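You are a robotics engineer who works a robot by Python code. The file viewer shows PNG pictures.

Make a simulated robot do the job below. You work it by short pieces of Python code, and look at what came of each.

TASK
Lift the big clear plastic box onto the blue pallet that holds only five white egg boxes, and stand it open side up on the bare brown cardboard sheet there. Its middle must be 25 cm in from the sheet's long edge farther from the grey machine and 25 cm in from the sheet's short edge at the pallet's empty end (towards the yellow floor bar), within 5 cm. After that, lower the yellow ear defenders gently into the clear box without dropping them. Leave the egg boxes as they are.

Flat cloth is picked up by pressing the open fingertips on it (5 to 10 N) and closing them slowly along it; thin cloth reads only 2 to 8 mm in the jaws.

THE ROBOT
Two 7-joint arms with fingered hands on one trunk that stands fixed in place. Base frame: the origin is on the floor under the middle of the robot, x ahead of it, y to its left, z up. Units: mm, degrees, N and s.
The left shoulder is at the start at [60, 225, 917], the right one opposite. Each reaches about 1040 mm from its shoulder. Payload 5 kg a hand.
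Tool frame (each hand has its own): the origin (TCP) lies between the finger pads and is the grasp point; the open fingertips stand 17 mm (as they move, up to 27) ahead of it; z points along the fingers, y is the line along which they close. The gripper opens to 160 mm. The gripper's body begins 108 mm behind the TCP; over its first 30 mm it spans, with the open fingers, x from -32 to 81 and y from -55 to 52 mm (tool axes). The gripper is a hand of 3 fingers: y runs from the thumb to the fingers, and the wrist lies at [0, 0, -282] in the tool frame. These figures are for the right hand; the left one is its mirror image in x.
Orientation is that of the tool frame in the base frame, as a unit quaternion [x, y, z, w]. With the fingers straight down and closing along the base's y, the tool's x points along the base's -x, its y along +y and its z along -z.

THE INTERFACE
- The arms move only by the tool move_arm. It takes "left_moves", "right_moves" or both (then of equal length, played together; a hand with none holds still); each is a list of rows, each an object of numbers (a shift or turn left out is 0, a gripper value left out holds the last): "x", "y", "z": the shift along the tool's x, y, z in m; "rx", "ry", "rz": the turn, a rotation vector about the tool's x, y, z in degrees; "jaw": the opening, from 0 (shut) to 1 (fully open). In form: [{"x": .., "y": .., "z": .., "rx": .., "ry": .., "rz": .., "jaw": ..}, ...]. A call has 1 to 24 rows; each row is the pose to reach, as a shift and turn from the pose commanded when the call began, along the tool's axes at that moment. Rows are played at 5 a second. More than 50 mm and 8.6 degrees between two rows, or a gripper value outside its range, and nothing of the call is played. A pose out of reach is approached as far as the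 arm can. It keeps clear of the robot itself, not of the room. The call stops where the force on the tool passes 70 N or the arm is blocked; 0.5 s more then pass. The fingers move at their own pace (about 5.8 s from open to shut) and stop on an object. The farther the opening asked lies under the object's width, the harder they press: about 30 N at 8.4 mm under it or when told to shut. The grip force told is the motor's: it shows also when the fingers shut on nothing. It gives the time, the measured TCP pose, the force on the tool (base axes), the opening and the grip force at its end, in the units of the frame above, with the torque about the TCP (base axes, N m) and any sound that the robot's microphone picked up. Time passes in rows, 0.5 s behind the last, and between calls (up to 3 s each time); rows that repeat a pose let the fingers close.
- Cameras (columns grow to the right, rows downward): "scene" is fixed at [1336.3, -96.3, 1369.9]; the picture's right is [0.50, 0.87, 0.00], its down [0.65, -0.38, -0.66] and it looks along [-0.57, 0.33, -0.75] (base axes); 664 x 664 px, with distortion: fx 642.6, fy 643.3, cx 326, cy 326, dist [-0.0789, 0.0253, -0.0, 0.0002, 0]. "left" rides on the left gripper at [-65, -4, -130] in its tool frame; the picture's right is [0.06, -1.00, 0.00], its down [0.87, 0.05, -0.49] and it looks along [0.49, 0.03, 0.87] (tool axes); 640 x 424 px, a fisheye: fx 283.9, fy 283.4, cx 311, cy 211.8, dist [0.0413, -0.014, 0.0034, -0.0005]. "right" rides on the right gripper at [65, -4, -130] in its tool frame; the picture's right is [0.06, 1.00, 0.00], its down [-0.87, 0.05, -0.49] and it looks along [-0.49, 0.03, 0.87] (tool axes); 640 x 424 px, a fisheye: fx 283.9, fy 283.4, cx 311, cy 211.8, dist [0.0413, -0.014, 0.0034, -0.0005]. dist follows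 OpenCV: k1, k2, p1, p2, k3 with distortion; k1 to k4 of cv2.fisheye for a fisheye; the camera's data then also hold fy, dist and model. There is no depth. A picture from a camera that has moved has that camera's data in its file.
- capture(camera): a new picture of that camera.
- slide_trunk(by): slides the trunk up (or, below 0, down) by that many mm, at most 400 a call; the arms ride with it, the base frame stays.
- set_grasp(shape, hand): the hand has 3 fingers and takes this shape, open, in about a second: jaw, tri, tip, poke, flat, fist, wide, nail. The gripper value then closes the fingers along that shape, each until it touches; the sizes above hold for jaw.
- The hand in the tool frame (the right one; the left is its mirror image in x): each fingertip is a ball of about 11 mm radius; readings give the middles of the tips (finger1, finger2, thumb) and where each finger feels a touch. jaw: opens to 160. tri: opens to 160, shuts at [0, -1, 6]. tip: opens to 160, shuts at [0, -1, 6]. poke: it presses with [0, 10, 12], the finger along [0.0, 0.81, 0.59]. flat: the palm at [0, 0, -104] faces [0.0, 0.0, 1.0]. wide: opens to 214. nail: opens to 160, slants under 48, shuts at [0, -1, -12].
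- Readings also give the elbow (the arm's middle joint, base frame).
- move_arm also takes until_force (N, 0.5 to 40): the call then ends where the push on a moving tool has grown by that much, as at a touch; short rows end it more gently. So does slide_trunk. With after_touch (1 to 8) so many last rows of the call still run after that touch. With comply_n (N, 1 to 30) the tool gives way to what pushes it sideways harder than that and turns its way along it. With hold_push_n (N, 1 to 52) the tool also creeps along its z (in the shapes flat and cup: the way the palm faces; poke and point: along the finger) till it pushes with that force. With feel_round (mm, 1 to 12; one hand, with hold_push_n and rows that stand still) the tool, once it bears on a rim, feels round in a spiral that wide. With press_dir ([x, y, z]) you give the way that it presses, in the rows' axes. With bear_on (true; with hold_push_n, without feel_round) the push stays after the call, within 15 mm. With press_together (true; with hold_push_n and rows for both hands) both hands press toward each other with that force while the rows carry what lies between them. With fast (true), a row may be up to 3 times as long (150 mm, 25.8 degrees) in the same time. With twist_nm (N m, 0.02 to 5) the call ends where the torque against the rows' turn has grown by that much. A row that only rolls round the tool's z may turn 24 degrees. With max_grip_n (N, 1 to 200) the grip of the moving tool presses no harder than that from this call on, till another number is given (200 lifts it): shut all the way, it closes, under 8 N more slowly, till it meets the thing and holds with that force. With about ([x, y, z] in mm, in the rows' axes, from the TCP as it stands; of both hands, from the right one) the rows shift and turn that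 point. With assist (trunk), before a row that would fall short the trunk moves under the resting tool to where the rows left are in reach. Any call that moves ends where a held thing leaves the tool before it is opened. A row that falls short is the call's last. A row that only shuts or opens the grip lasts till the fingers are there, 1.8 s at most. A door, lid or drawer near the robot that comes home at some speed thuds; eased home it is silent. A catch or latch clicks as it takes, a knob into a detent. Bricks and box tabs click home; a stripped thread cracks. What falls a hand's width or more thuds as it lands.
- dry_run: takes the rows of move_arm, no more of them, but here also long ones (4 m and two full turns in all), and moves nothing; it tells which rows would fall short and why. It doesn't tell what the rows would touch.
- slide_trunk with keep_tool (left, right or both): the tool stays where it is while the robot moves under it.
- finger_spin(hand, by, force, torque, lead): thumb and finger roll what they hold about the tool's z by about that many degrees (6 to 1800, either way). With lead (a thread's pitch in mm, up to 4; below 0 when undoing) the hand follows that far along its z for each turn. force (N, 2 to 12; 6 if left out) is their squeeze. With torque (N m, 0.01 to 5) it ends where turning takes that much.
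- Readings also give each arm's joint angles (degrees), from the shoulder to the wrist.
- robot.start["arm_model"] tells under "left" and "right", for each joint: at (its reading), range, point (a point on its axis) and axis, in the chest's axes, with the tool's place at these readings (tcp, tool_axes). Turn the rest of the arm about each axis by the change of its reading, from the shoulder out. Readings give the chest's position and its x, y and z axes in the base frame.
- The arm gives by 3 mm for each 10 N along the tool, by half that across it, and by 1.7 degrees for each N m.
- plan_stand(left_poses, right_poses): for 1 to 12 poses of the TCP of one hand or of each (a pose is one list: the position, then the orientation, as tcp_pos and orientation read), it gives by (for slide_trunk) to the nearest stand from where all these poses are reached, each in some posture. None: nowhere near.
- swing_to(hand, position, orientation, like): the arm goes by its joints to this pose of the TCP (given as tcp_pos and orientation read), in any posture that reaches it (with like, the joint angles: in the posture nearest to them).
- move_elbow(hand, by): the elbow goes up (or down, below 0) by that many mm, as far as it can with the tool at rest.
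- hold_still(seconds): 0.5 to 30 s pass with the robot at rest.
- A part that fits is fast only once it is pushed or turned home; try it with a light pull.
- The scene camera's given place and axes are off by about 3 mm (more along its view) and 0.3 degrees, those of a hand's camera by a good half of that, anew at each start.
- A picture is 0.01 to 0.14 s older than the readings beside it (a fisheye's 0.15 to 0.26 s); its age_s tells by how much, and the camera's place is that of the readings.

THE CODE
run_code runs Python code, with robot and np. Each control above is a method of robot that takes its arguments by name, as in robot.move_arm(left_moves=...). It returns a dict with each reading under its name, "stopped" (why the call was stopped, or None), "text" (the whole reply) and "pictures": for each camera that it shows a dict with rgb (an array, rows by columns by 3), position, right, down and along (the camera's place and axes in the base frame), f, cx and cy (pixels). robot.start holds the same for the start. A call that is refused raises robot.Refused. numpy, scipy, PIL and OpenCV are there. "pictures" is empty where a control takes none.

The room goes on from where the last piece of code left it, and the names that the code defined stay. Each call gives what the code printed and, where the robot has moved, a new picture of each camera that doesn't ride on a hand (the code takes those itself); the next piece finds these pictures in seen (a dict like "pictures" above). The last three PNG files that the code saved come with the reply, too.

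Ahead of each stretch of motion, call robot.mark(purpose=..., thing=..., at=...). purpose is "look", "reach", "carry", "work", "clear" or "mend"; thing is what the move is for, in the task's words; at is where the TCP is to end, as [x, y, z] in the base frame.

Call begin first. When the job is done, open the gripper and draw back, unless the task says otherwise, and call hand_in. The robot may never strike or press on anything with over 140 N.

Request:
begin()

```text
The code runs in /workdir/runs/start0.
t: 0.0
left_tcp_pos: [500.2, 550.6, 794.1]
left_orientation: [0.0, 1.0, -0.001, 0.001]
left_force: [0.5, 0.5, 0.6]
left_ft_torque: [0.01, -0.01, -0.01]
left_gripper_width: 159.8
left_grasp_force: 0.0
left_shape: jaw
left_fingertips: [[-15.1, 91.8, 5.7], [14.9, 90.5, 5.9], [0.5, -92.2, 5.1]]
left_joint angles: [12.2, 20.2, -22.9, 94.7, -28.7, 65.6, 44.3]
left_elbow: [226.0, 398.7, 1238.6]
right_tcp_pos: [669.3, 14.9, 805.0]
right_orientation: [0.0, 1.0, 0.0, 0.001]
right_force: [-0.4, 0.3, -0.3]
right_ft_torque: [0.02, -0.02, 0.02]
right_gripper_width: 159.9
right_grasp_force: 0.1
right_shape: jaw
right_fingertips: [[14.8, 90.2, 6.7], [-14.9, 89.3, 6.3], [-0.2, -92.9, 5.2]]
right_joint angles: [-28.1, 52.9, -6.3, 66.0, -38.1, 83.3, -84.1]
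right_elbow: [367.4, -149.9, 1170.3]
trunk travel left (down, up): [-305.0, 285.0]
chest position: [-0.3, -0.8, 917.5]
chest axes: [[1.0, -0.0002, -0.0001], [0.0002, 1.0, -0.0001], [0.0001, 0.0001, 1.0]]
at 0 s; pictures: scene
```

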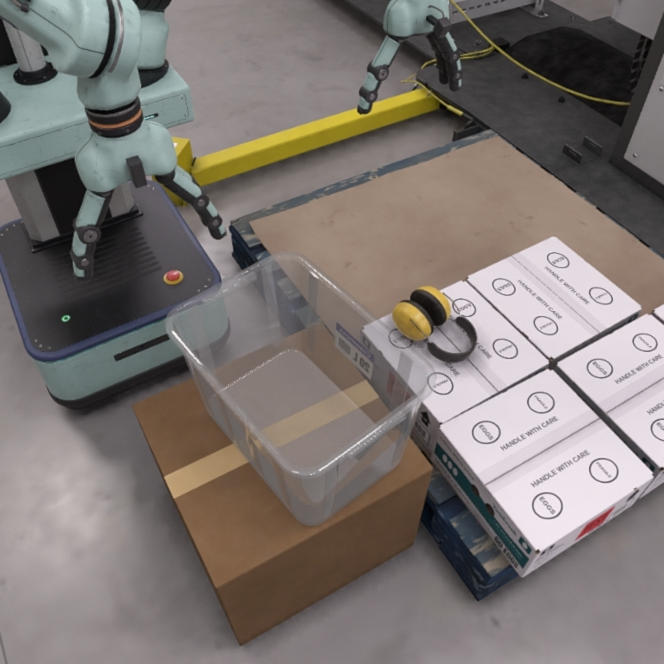

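```python
from PIL import Image
import cv2, json
print(robot.start.keys())
print(robot.start['arm_model'])
P={}
for c in ['scene','left','right']:
    r=robot.capture(camera=c)
    p=r['pictures'][c]
    P[c]=p
    print(c,{k:v for k,v in p.items() if k!='rgb'})
    im=Image.fromarray(p['rgb']); im=im.resize((im.width*2,im.height*2),Image.LANCZOS); im.save(f'{c}0.png')
```

```text
dict_keys(['stopped', 'text', 't', 'left_tcp_pos', 'left_orientation', 'left_force', 'left_ft_torque', 'left_gripper_width', 'left_grasp_force', 'left_shape', 'left_fingertips', 'left_joint angles', 'left_elbow', 'right_tcp_pos', 'right_orientation', 'right_force', 'right_ft_torque', 'right_gripper_width', 'right_grasp_force', 'right_shape', 'right_fingertips', 'right_joint angles', 'right_elbow', 'trunk travel left (down, up)', 'chest position', 'chest axes', 'pictures', 'arm_model'])
{'left': {'at': [12.22, 20.17, -22.89, 94.73, -28.73, 65.56, 44.3], 'range': [[-129.0, 129.0], [-84.0, 118.0], [-147.0, 147.0], [2.0, 147.0], [-164.0, 164.0], [-164.0, 164.0], [-172.0, 172.0]], 'point': [[59.9, 166.2, -160.3], [59.9, 224.7, 0.1], [100.5, 271.7, 103.4], [224.9, 397.8, 325.2], [323.2, 458.0, 293.5], [499.2, 550.9, 158.8], [499.2, 551.0, 88.8]], 'axis': [[-0.0001, 0.3428, 0.9394], [-0.2117, 0.9181, -0.335], [-0.3369, -0.3903, -0.8568], [-0.5519, 0.8191, -0.1562], [-0.7325, -0.3867, 0.5603], [-0.6196, 0.6049, 0.5002], [0.0, -0.0001, 1.0]], 'slides': [False, False, False, False, False, False, False], 'tcp': [499.2, 551.0, -122.9], 'tool_axes': [[-1.0, 0.0003, 0.0], [0.0003, 1.0, 0.0001], [0.0, 0.0001, -1.0]]}, 'right': {'at': [-28.14, 52.85, -6.25, 65.96, -38.11, 83.3, -84.13], 'range': [[-129.0, 129.0], [-84.0, 118.0], [-147.0, 147.0], [2.0, 147.0], [-164.0, 164.0], [-164.0, 164.0], [-172.0, 172.0]],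 'point': [[59.9, -166.4, -160.4], [59.9, -224.9, 0.1], [144.6, -207.4, 84.0], [364.8, -148.9, 253.3], [472.9, -97.9, 250.6], [669.1, 14.6, 169.6], [669.1, 14.6, 99.6]], 'axis': [[0.0001, 0.343, -0.9393], [-0.4717, 0.8283, 0.3024], [0.7028, 0.146, 0.6963], [-0.4109, 0.8823, 0.2297], [0.8167, 0.4682, -0.3374], [-0.0881, 0.8615, -0.5002], [0.0003, 0.0001, -1.0]], 'slides': [False, False, False, False, False, False, False], 'tcp': [669.2, 14.7, -112.2], 'tool_axes': [[-1.0, 0.0004, -0.0003], [0.0004, 1.0, 0.0], [0.0003, 0.0001, -1.0]]}}
scene {'position': array([1336.3,  -96.3, 1369.9]), 'right': array([0.5002, 0.8659, 0.    ]), 'down': array([ 0.6508, -0.3759, -0.6596]), 'along': array([-0.5712,  0.3299, -0.7516]), 'f': 642.6, 'cx': 326.0, 'cy': 326.0, 'fy': 643.3, 'dist': array([-0.0789,  0.0253, -0.    ,  0.0002,  0.    ]), 'model': 'radial', 'age_s': 0.025}
left {'position': array([563.6, 548.5, 926.2]), 'right': array([-6.30e-02, -9.98e-01,  5.00e-04]), 'down': array([-0.8692,  0.055 ,  0.4914]), 'along': array([-0.4905,  0.0306, -0.8709]), 'f': 283.9, 'cx': 311.0, 'cy': 211.8, 'fy': 283.4, 'dist': array([ 0.0413, -0.014 ,  0.0034, -0.0005]), 'model': 'fisheye', 'age_s': 0.193}
right {'position': array([604.2,   9.5, 936.1]), 'right': array([-0.0615,  0.9981,  0.0012]), 'down': array([0.8694, 0.0531, 0.4911]), 'along': array([ 0.4901,  0.0313, -0.8711]), 'f': 283.9, 'cx': 311.0, 'cy': 211.8, 'fy': 283.4, 'dist': array([ 0.0413, -0.014 ,  0.0034, -0.0005]), 'model': 'fisheye', 'age_s': 0.221}
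at 0 s; pictures: scene0.png, left0.png, right0.png
```

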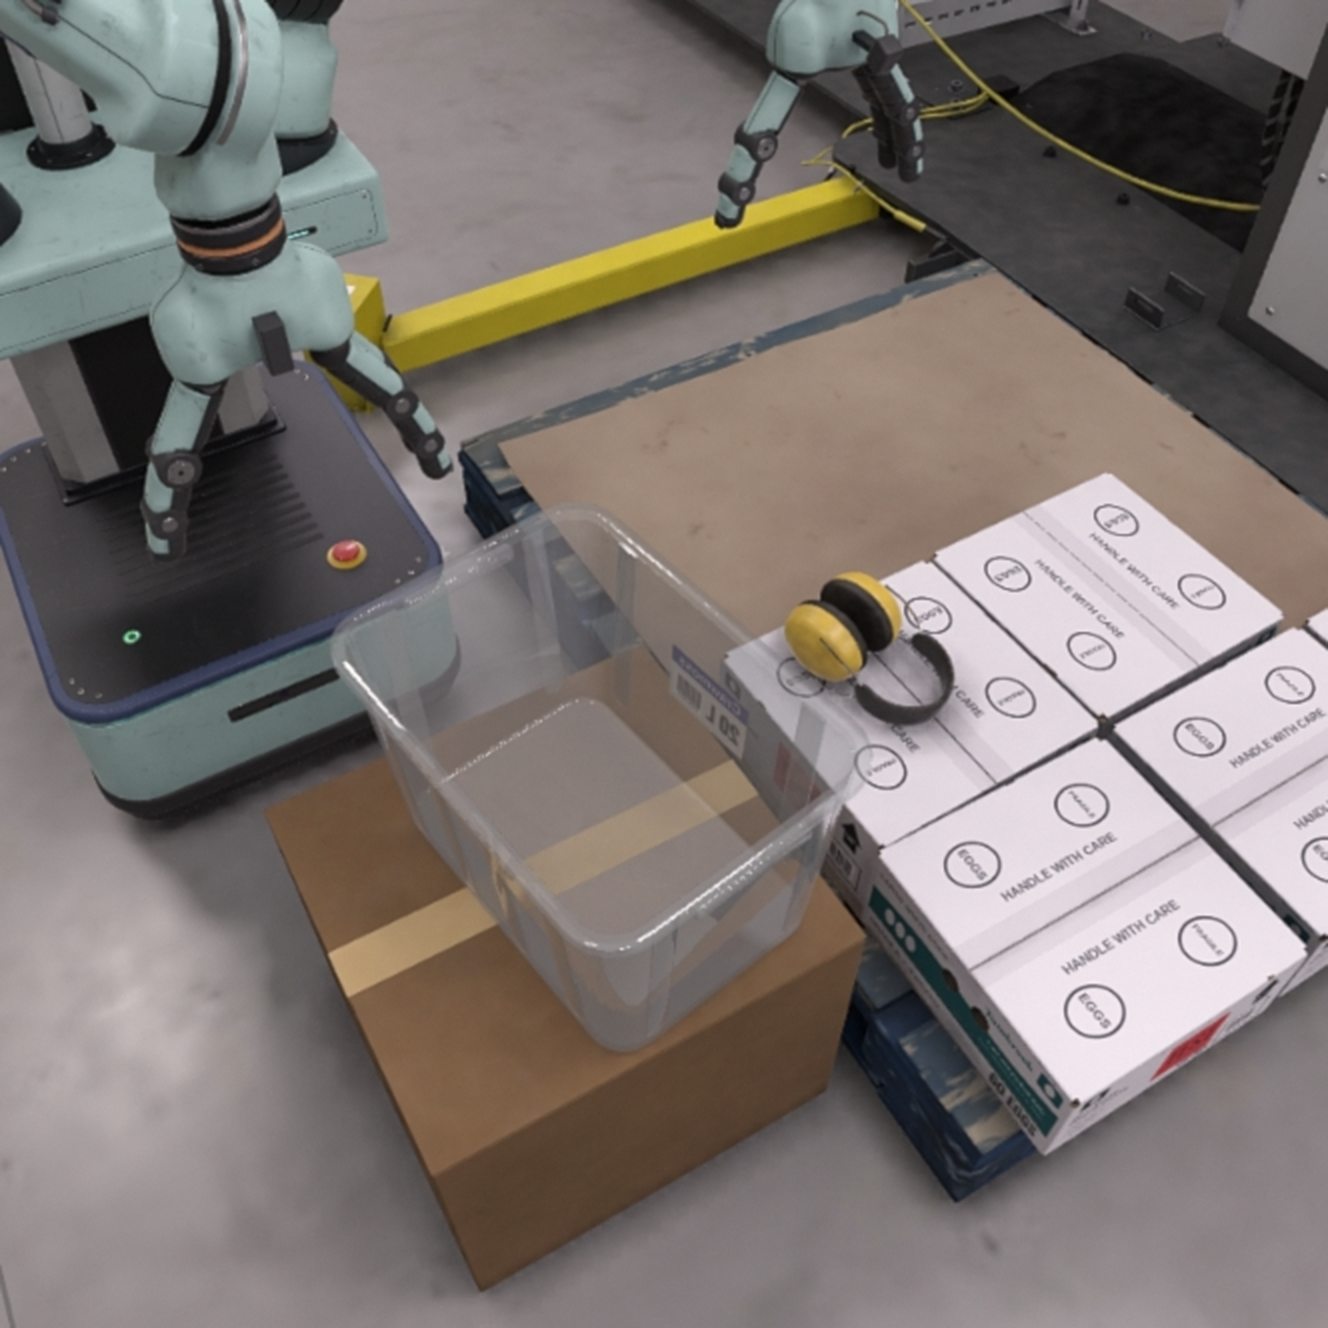

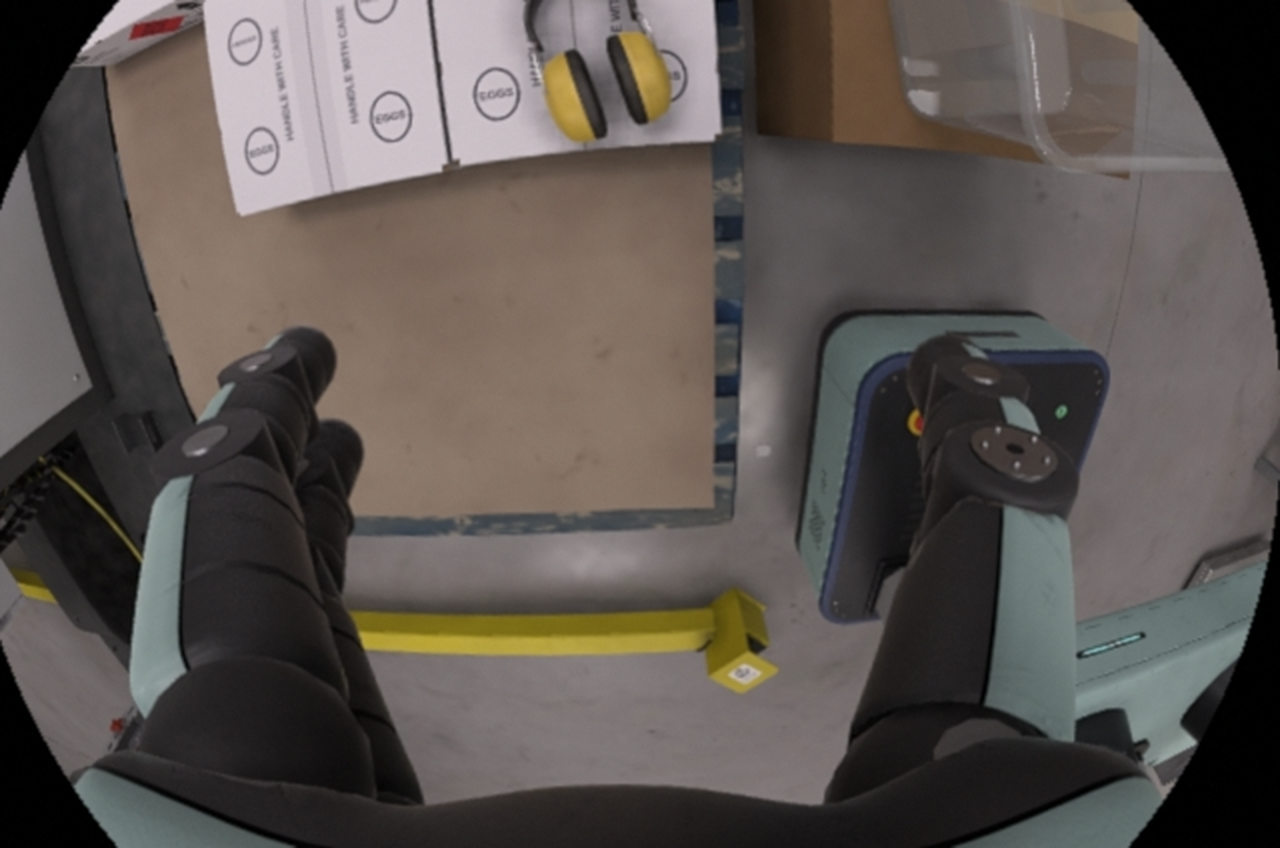

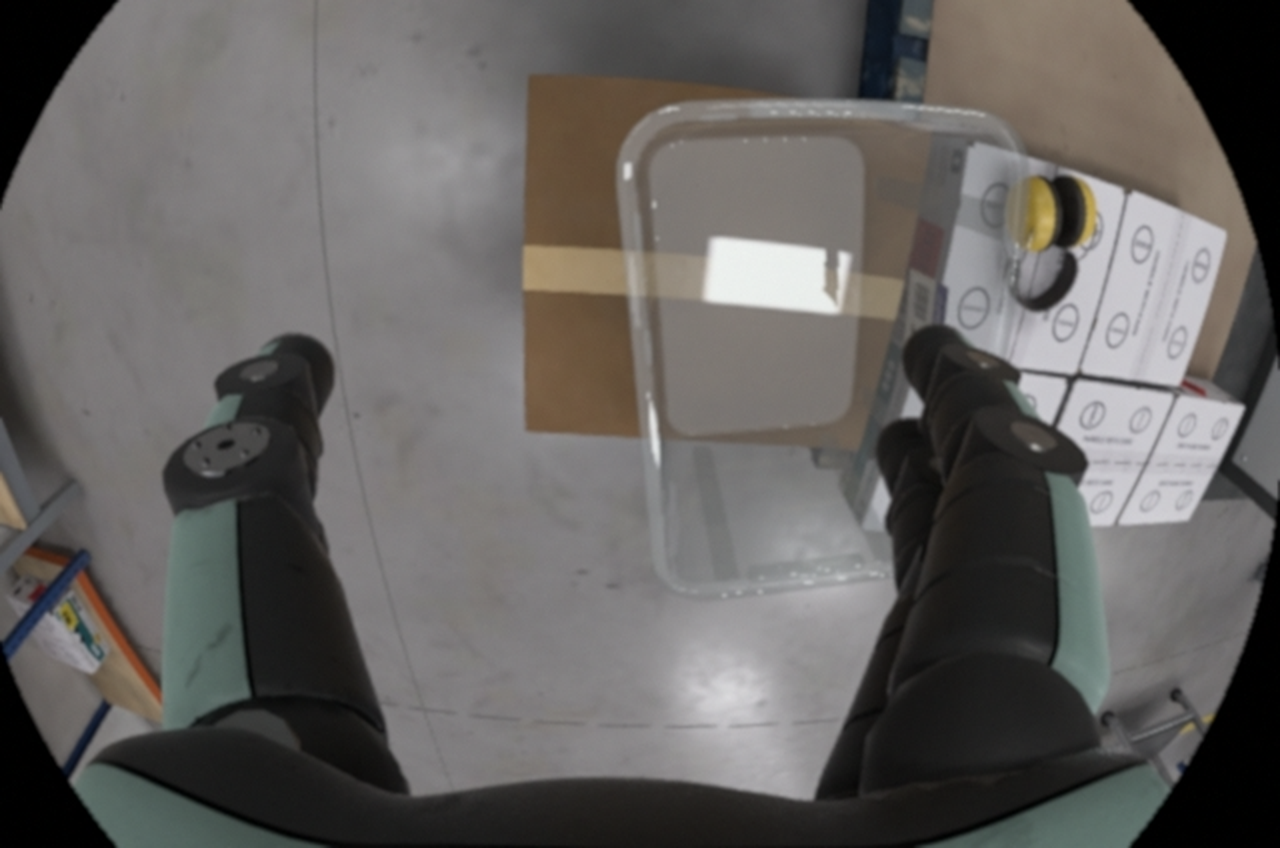

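```python
from PIL import ImageDraw
from scipy.spatial.transform import Rotation as R
def ray(p,uv):
    K=np.array([[p['f'],0,p['cx']],[0,p['fy'],p['cy']],[0,0,1.]])
    a=np.array(uv,float).reshape(1,1,2)
    if p['model']=='fisheye': n=cv2.fisheye.undistortPoints(a,K,np.array(p['dist']).reshape(4,1))[0,0]
    else: n=cv2.undistortPoints(a,K,np.array(p['dist']))[0,0]
    d=n[0]*np.array(p['right'])+n[1]*np.array(p['down'])+np.array(p['along'])
    return np.array(p['position'],float),d/np.linalg.norm(d)
def onz(p,uv,z):
    o,d=ray(p,uv); return o+d*(z-o[2])/d[2]
def proj(p,X):
    X=np.atleast_2d(np.array(X,float))-p['position']
    c=np.stack([X@p['right'],X@p['down'],X@p['along']],1)
    K=np.array([[p['f'],0,p['cx']],[0,p['fy'],p['cy']],[0,0,1.]])
    if p['model']=='fisheye':
        r=np.hypot(c[:,0],c[:,1]); th=np.arctan2(r,c[:,2]); k=p['dist']
        td=th*(1+k[0]*th**2+k[1]*th**4+k[2]*th**6+k[3]*th**8)
        return np.stack([p['f']*td*c[:,0]/r+p['cx'],p['fy']*td*c[:,1]/r+p['cy']],1)
    return cv2.projectPoints(c,np.zeros(3),np.zeros(3),K,np.array(p['dist']))[0][:,0]
def tri(*obs):
    A=np.zeros((3,3));b=np.zeros(3);rs=[]
    for p,uv in obs:
        o,d=ray(p,uv);M=np.eye(3)-np.outer(d,d);A+=M;b+=M@o;rs.append((o,M))
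    X=np.linalg.solve(A,b)
    return X.round(1),[round(float(np.linalg.norm(M@(X-o))),1) for o,M in rs]
def crop(p,box,s,name,pts=None,lines=None,grid=20):
    x0,y0,x1,y1=box
    im=Image.fromarray(p['rgb']).crop(box).resize(((x1-x0)*s,(y1-y0)*s),Image.BICUBIC)
    d=ImageDraw.Draw(im)
    f=lambda u,v:((u-x0+.5)*s,(v-y0+.5)*s)
    if grid:
        for u in range((x0//grid+1)*grid,x1,grid):
            a=f(u,y0)[0]; d.line([a,0,a,8],fill='red'); d.text((a+2,8),str(u),fill='red')
            for v in range((y0//grid+1)*grid,y1,grid):
                b=f(u,v)[1]; d.ellipse([a-1,b-1,a+1,b+1],fill='red')
        for v in range((y0//grid+1)*grid,y1,grid):
            b=f(x0,v)[1]; d.line([0,b,8,b],fill='red'); d.text((10,b-5),str(v),fill='red')
    for L in (lines or []):
        uv=proj(p,L); d.line([f(*q) for q in uv],fill='lime',width=1)
    if pts is not None:
        for q in proj(p,pts):
            a,b=f(*q); d.ellipse([a-3,b-3,a+3,b+3],outline='cyan')
    im.save(name)
crop(P['scene'],(150,190,450,540),4,'a.png')
crop(P['right'],(250,20,550,320),4,'b.png')
crop(P['left'],(200,0,640,290),3,'c.png')
```

```text
at 0 s; pictures: a.png, b.png, c.png
```

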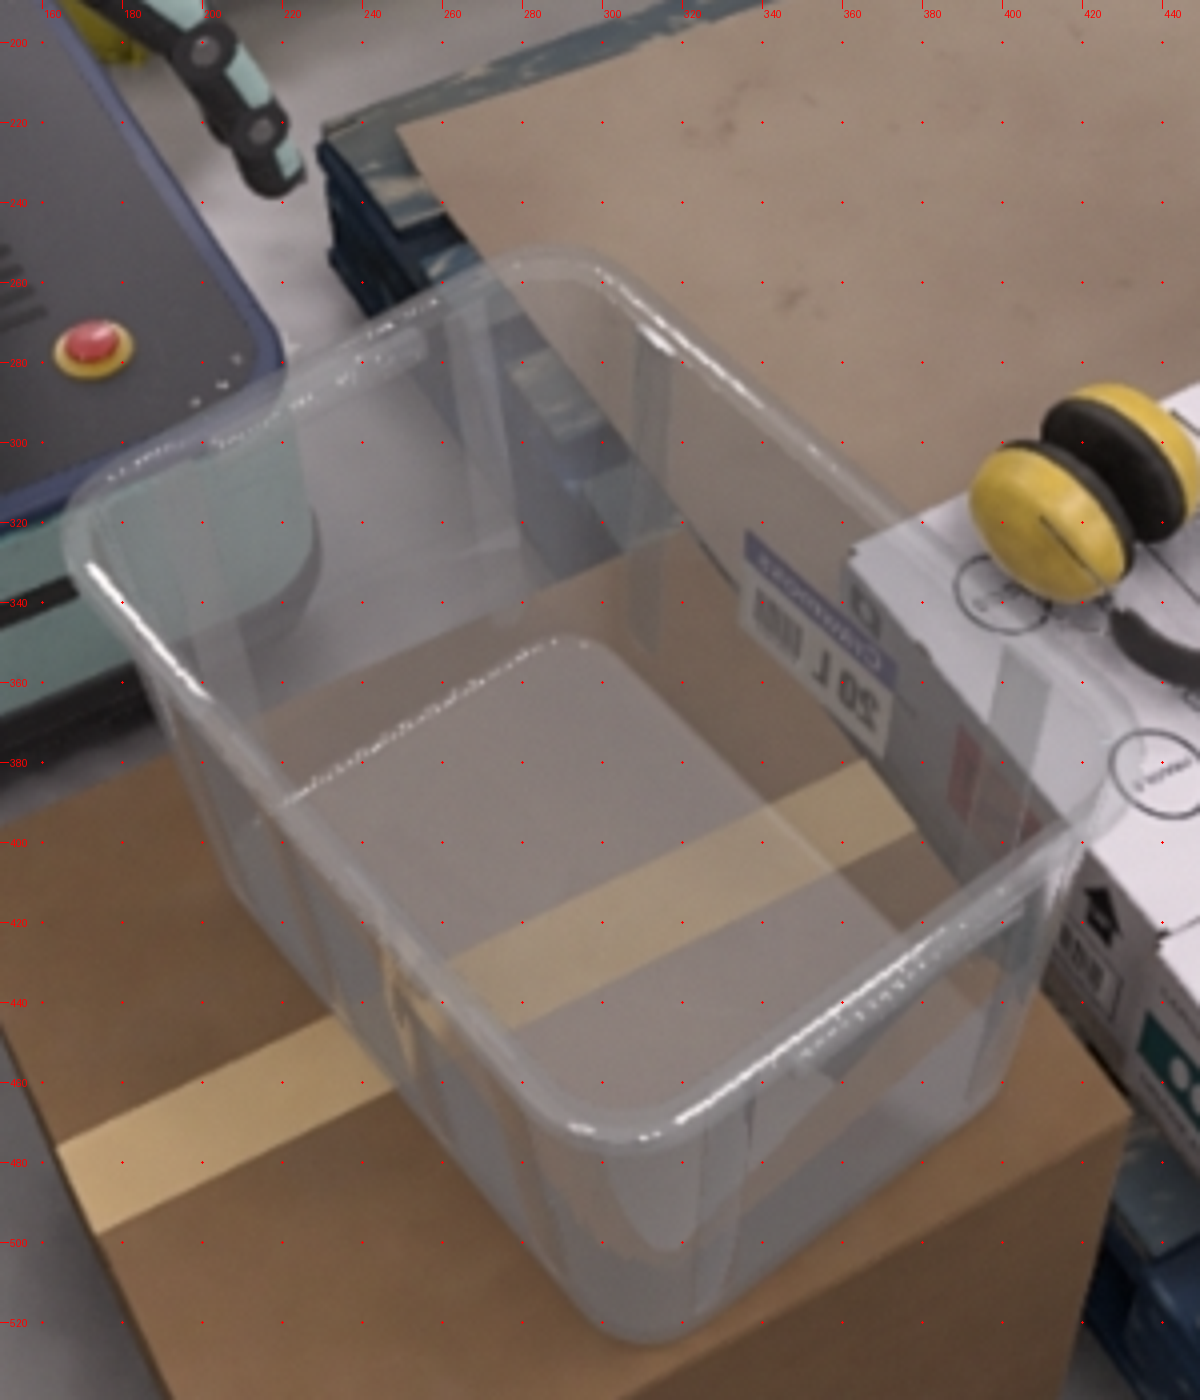

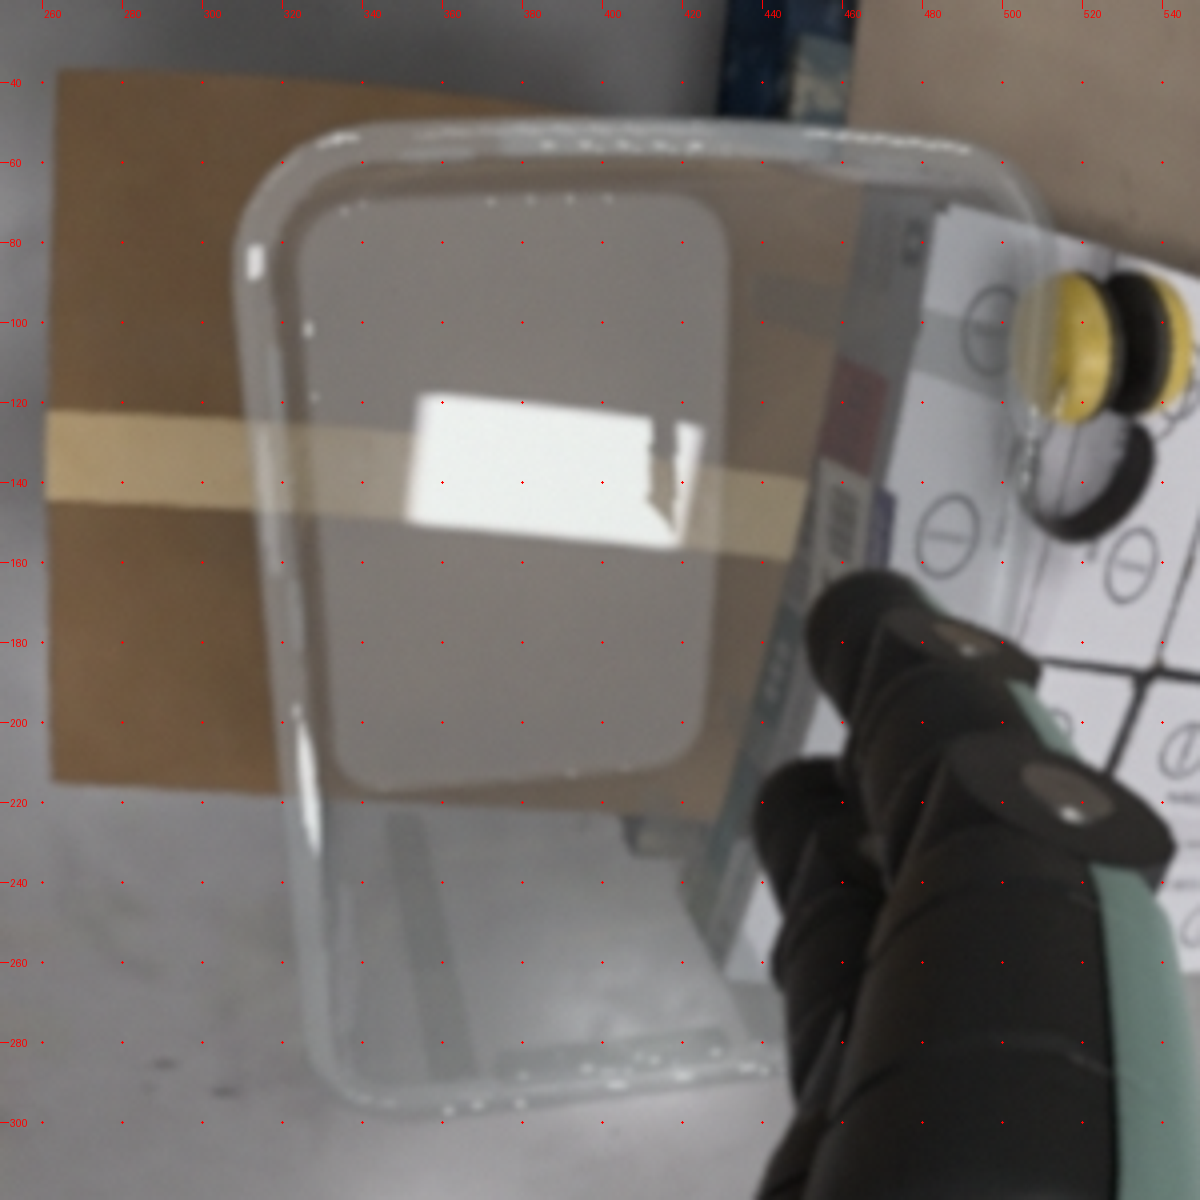

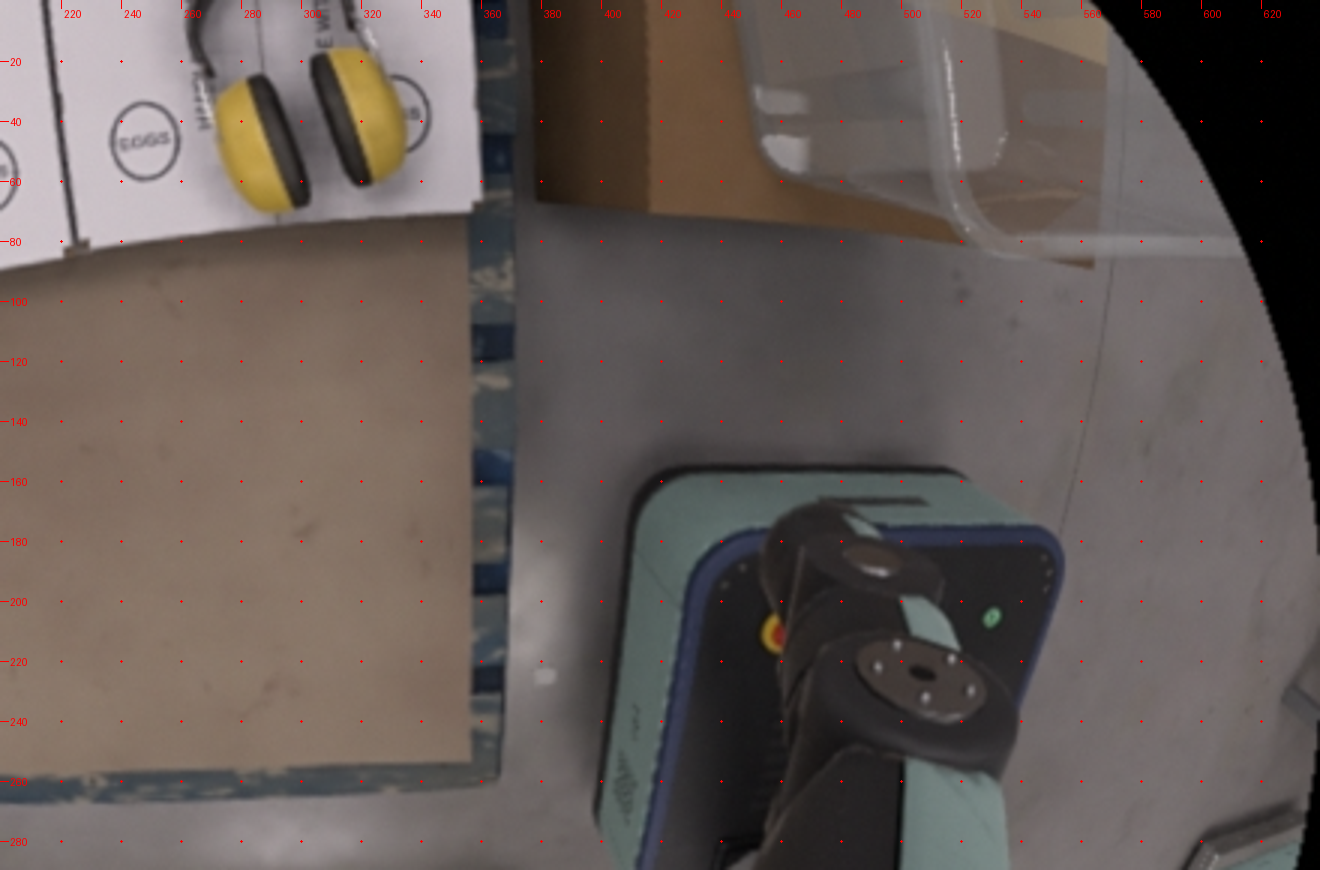

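```python
S,L,Rr=P['scene'],P['left'],P['right']
print('sheet corner',tri((S,(248.5,221.3)),(L,(356.7,253.3))))
print('stain',tri((S,(347.5,264)),(L,(300.5,176))))
print('carton c1',tri((S,(132,405)),(Rr,(264,37)),(L,(564,88.5))))
print('carton c2',tri((S,(217,587)),(Rr,(262.5,214.5))))
print('carton c3',tri((S,(432,467)),(Rr,(428,225))))
print('egg c',tri((S,(361.5,327.5)),(Rr,(484,71)),(L,(360,70))))
print('egg c far',tri((S,(554,236.5)),(Rr,(613,116)),(L,(119.5,107.5))))
print('egg mid',tri((S,(551,362.5)),(Rr,(538,187))))
print('ear cup1',tri((S,(411,320.5)),(L,(321,38))))
for z in (140,145,150):
  print(z,[onz(S,uv,z).round() for uv in [(248.5,221.3),(497,136),(320,317),(660,257)]],[onz(L,uv,z).round() for uv in [(356.7,253.3),(356,72),(200,257),(53,34)]])
```

```text
sheet corner (array([-24.7, 432.4, 181.8]), [0.5, 0.5])
stain (array([253.8, 597.6, 162.5]), [0.8, 0.8])
carton c1 (array([552.8, -77.5, 356.4]), [5.4, 5.6, 0.4])
carton c2 (array([947.9, -77.6, 353. ]), [7.3, 7.3])
carton c3 (array([950. , 335.9, 359.6]), [7.2, 7.2])
egg c (array([550.4, 442.5, 273.7]), [8.7, 8.2, 3.0])
egg c far (array([ 536.5, 1047.7,  272.7]), [7.5, 5.2, 3.4])
egg mid (array([843.4, 750.8, 273.4]), [5.3, 5.3])
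ear cup1 (array([619.6, 527.8, 325.8]), [3.4, 3.4])
140 [array([-73., 451., 140.]), array([ -64., 1402.,  140.]), array([367., 446., 140.]), array([ 654., 1407.,  140.])] [array([-57., 426., 140.]), array([539., 430., 140.]), array([-46., 999., 140.]), array([ 851., 1386.,  140.])]
145 [array([-68., 449., 145.]), array([ -58., 1396.,  145.]), array([371., 443., 145.]), array([ 657., 1401.,  145.])] [array([-53., 427., 145.]), array([539., 431., 145.]), array([-42., 996., 145.]), array([ 849., 1381.,  145.])]
150 [array([-62., 446., 150.]), array([ -52., 1390.,  150.]), array([375., 441., 150.]), array([ 659., 1395.,  150.])] [array([-49., 428., 150.]), array([540., 432., 150.]), array([-38., 993., 150.]), array([ 847., 1375.,  150.])]
at 0 s; pictures: none, as the robot has not moved
```

```python
crop(S,(350,220,664,480),4,'a.png')
crop(Rr,(460,55,640,275),6,'b.png')
crop(L,(90,0,380,130),5,'c.png')
```

```text
at 0 s; pictures: a.png, b.png, c.png
```

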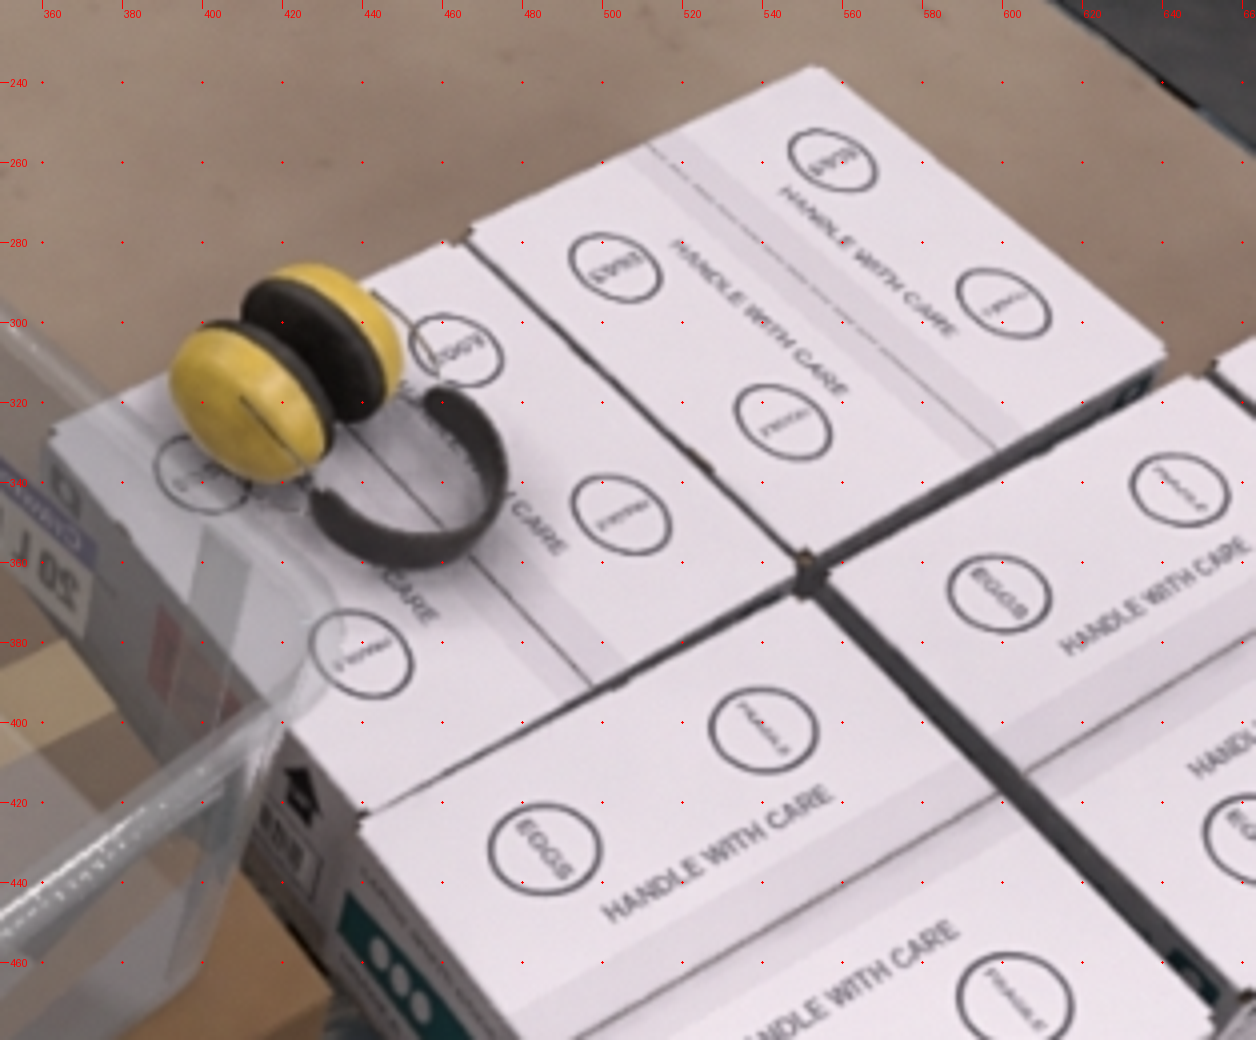

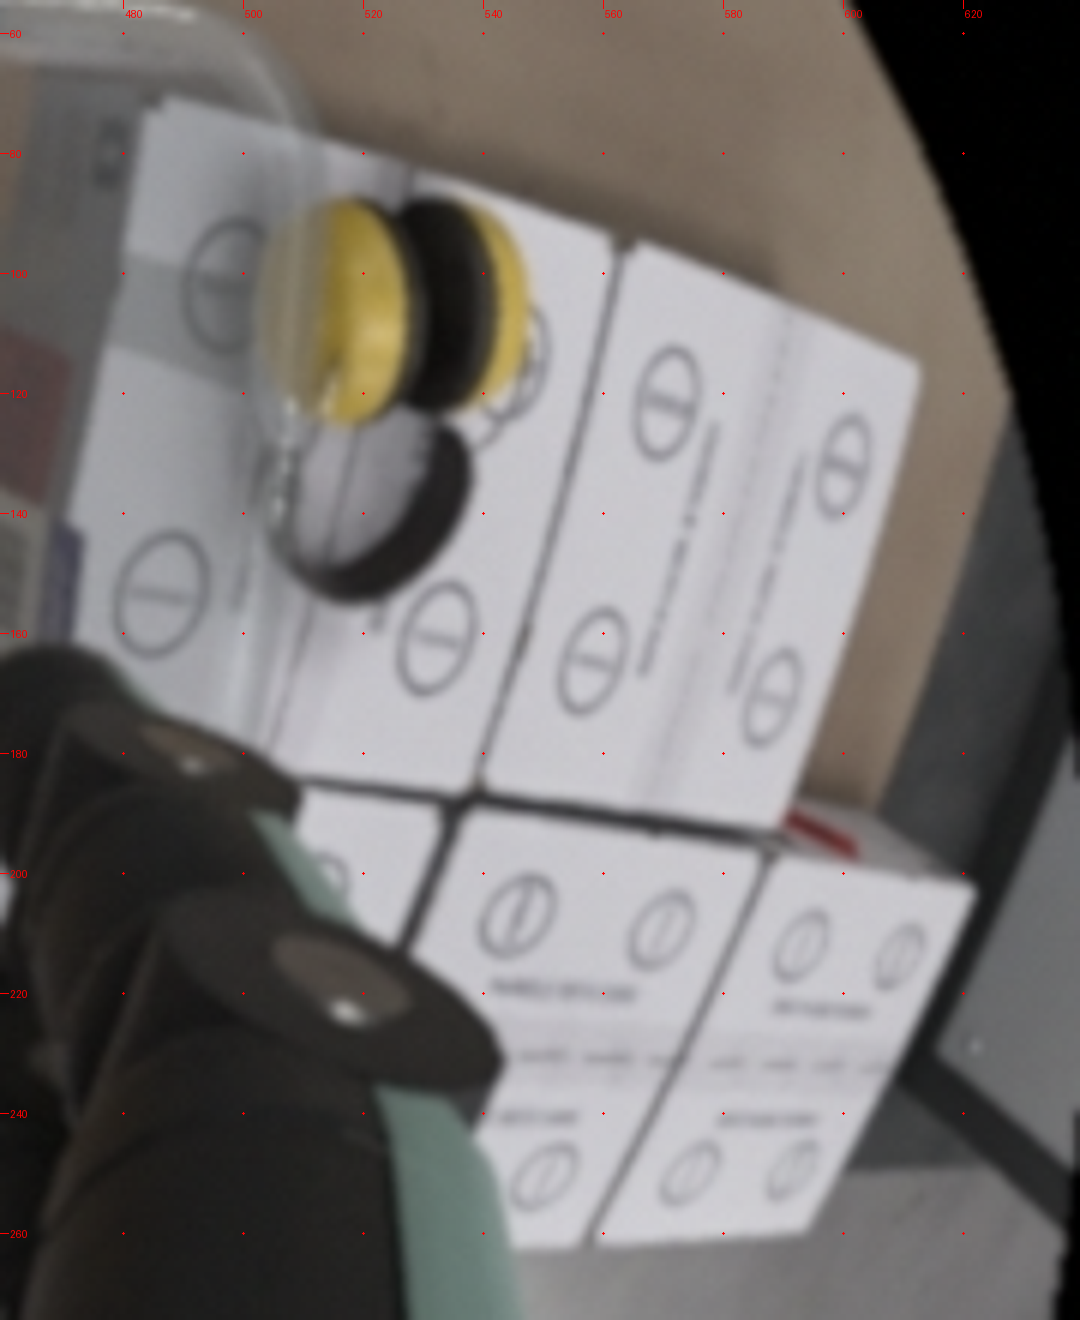

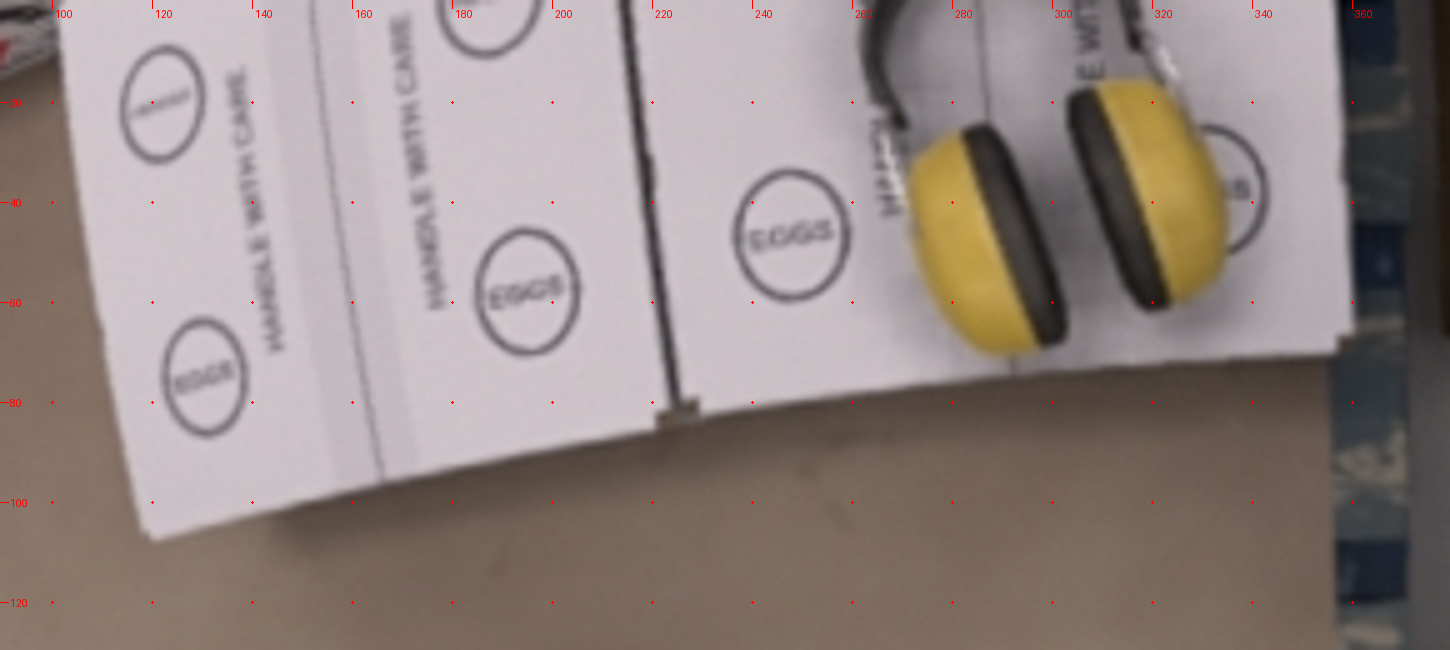

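```python
from scipy.optimize import least_squares
obs={
'e1':{'scene':(557.75,259.75),'right':(600,132.2),'left':(130.5,74.9)},
'f1':{'scene':(600.4,295.4),'right':(588.2,170.7),'left':(122,20.3)},
'e2':{'scene':(503.4,286.4),'right':(570.7,121.7),'left':(194.9,57.8)},
'f2':{'scene':(545.25,325),'right':(558.2,164.7)},
'e3':{'scene':(463.5,307.1),'left':(247.9,46.5)},
'f3':{'scene':(504.75,348.25),'right':(532.3,160.7)},
'f4':{'scene':(439.75,383),'right':(486.3,153.7)},
'e5':{'scene':(599.4,367.75),'right':(545.7,207.2)},
'f5':{'scene':(644.5,341.9),'right':(569.8,209.5)},
'sc':{'scene':(248.5,221.3),'left':(356.7,253.3)},
'st':{'scene':(347.5,264),'left':(300.5,176)},
'c1':{'scene':(132,405),'right':(264,37),'left':(564,88.5)},
'c2':{'scene':(217,587),'right':(262.5,214.5)},
'c3':{'scene':(432,467),'right':(428,225)},
'led':{'scene':(65.5,317.8),'left':(530.3,205.3)},
}
for k,o in obs.items(): print(k,tri(*[(P[c],uv) for c,uv in o.items()]))
crop(S,(40,200,250,420),5,'a.png',pts=[np.array(robot.start['right_tcp_pos'])+R.from_quat(robot.start['right_orientation']).apply(t) for t in robot.start['right_fingertips']])
crop(S,(330,20,520,170),6,'b.png',pts=[np.array(robot.start['left_tcp_pos'])+R.from_quat(robot.start['left_orientation']).apply(t) for t in robot.start['left_fingertips']])
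crop(S,(120,390,450,664),4,'c.png')
```

```text
e1 (array([609.9, 990.4, 274.6]), [8.2, 6.7, 1.9])
f1 (array([753.6, 993. , 274.4]), [7.9, 6.3, 1.9])
e2 (array([613.1, 809.1, 275. ]), [7.2, 6.3, 1.2])
f2 (array([757.3, 812.2, 274.5]), [7.1, 7.1])
e3 (array([618.8, 682.7, 283.9]), [2.7, 2.7])
f3 (array([762.3, 686.8, 273.8]), [6.9, 6.9])
f4 (array([766.1, 504.2, 275.4]), [6.8, 6.8])
e5 (array([910.3, 828.4, 275.9]), [7.4, 7.4])
f5 (array([910. , 973.5, 275.3]), [7.3, 7.3])
sc (array([-24.7, 432.4, 181.8]), [0.5, 0.5])
st (array([253.8, 597.6, 162.5]), [0.8, 0.8])
c1 (array([552.8, -77.5, 356.4]), [5.4, 5.6, 0.4])
c2 (array([947.9, -77.6, 353. ]), [7.3, 7.3])
c3 (array([950. , 335.9, 359.6]), [7.2, 7.2])
led (array([ 175.7, -127.3,  272.4]), [0.8, 0.8])
at 0 s; pictures: a.png, b.png, c.png
```

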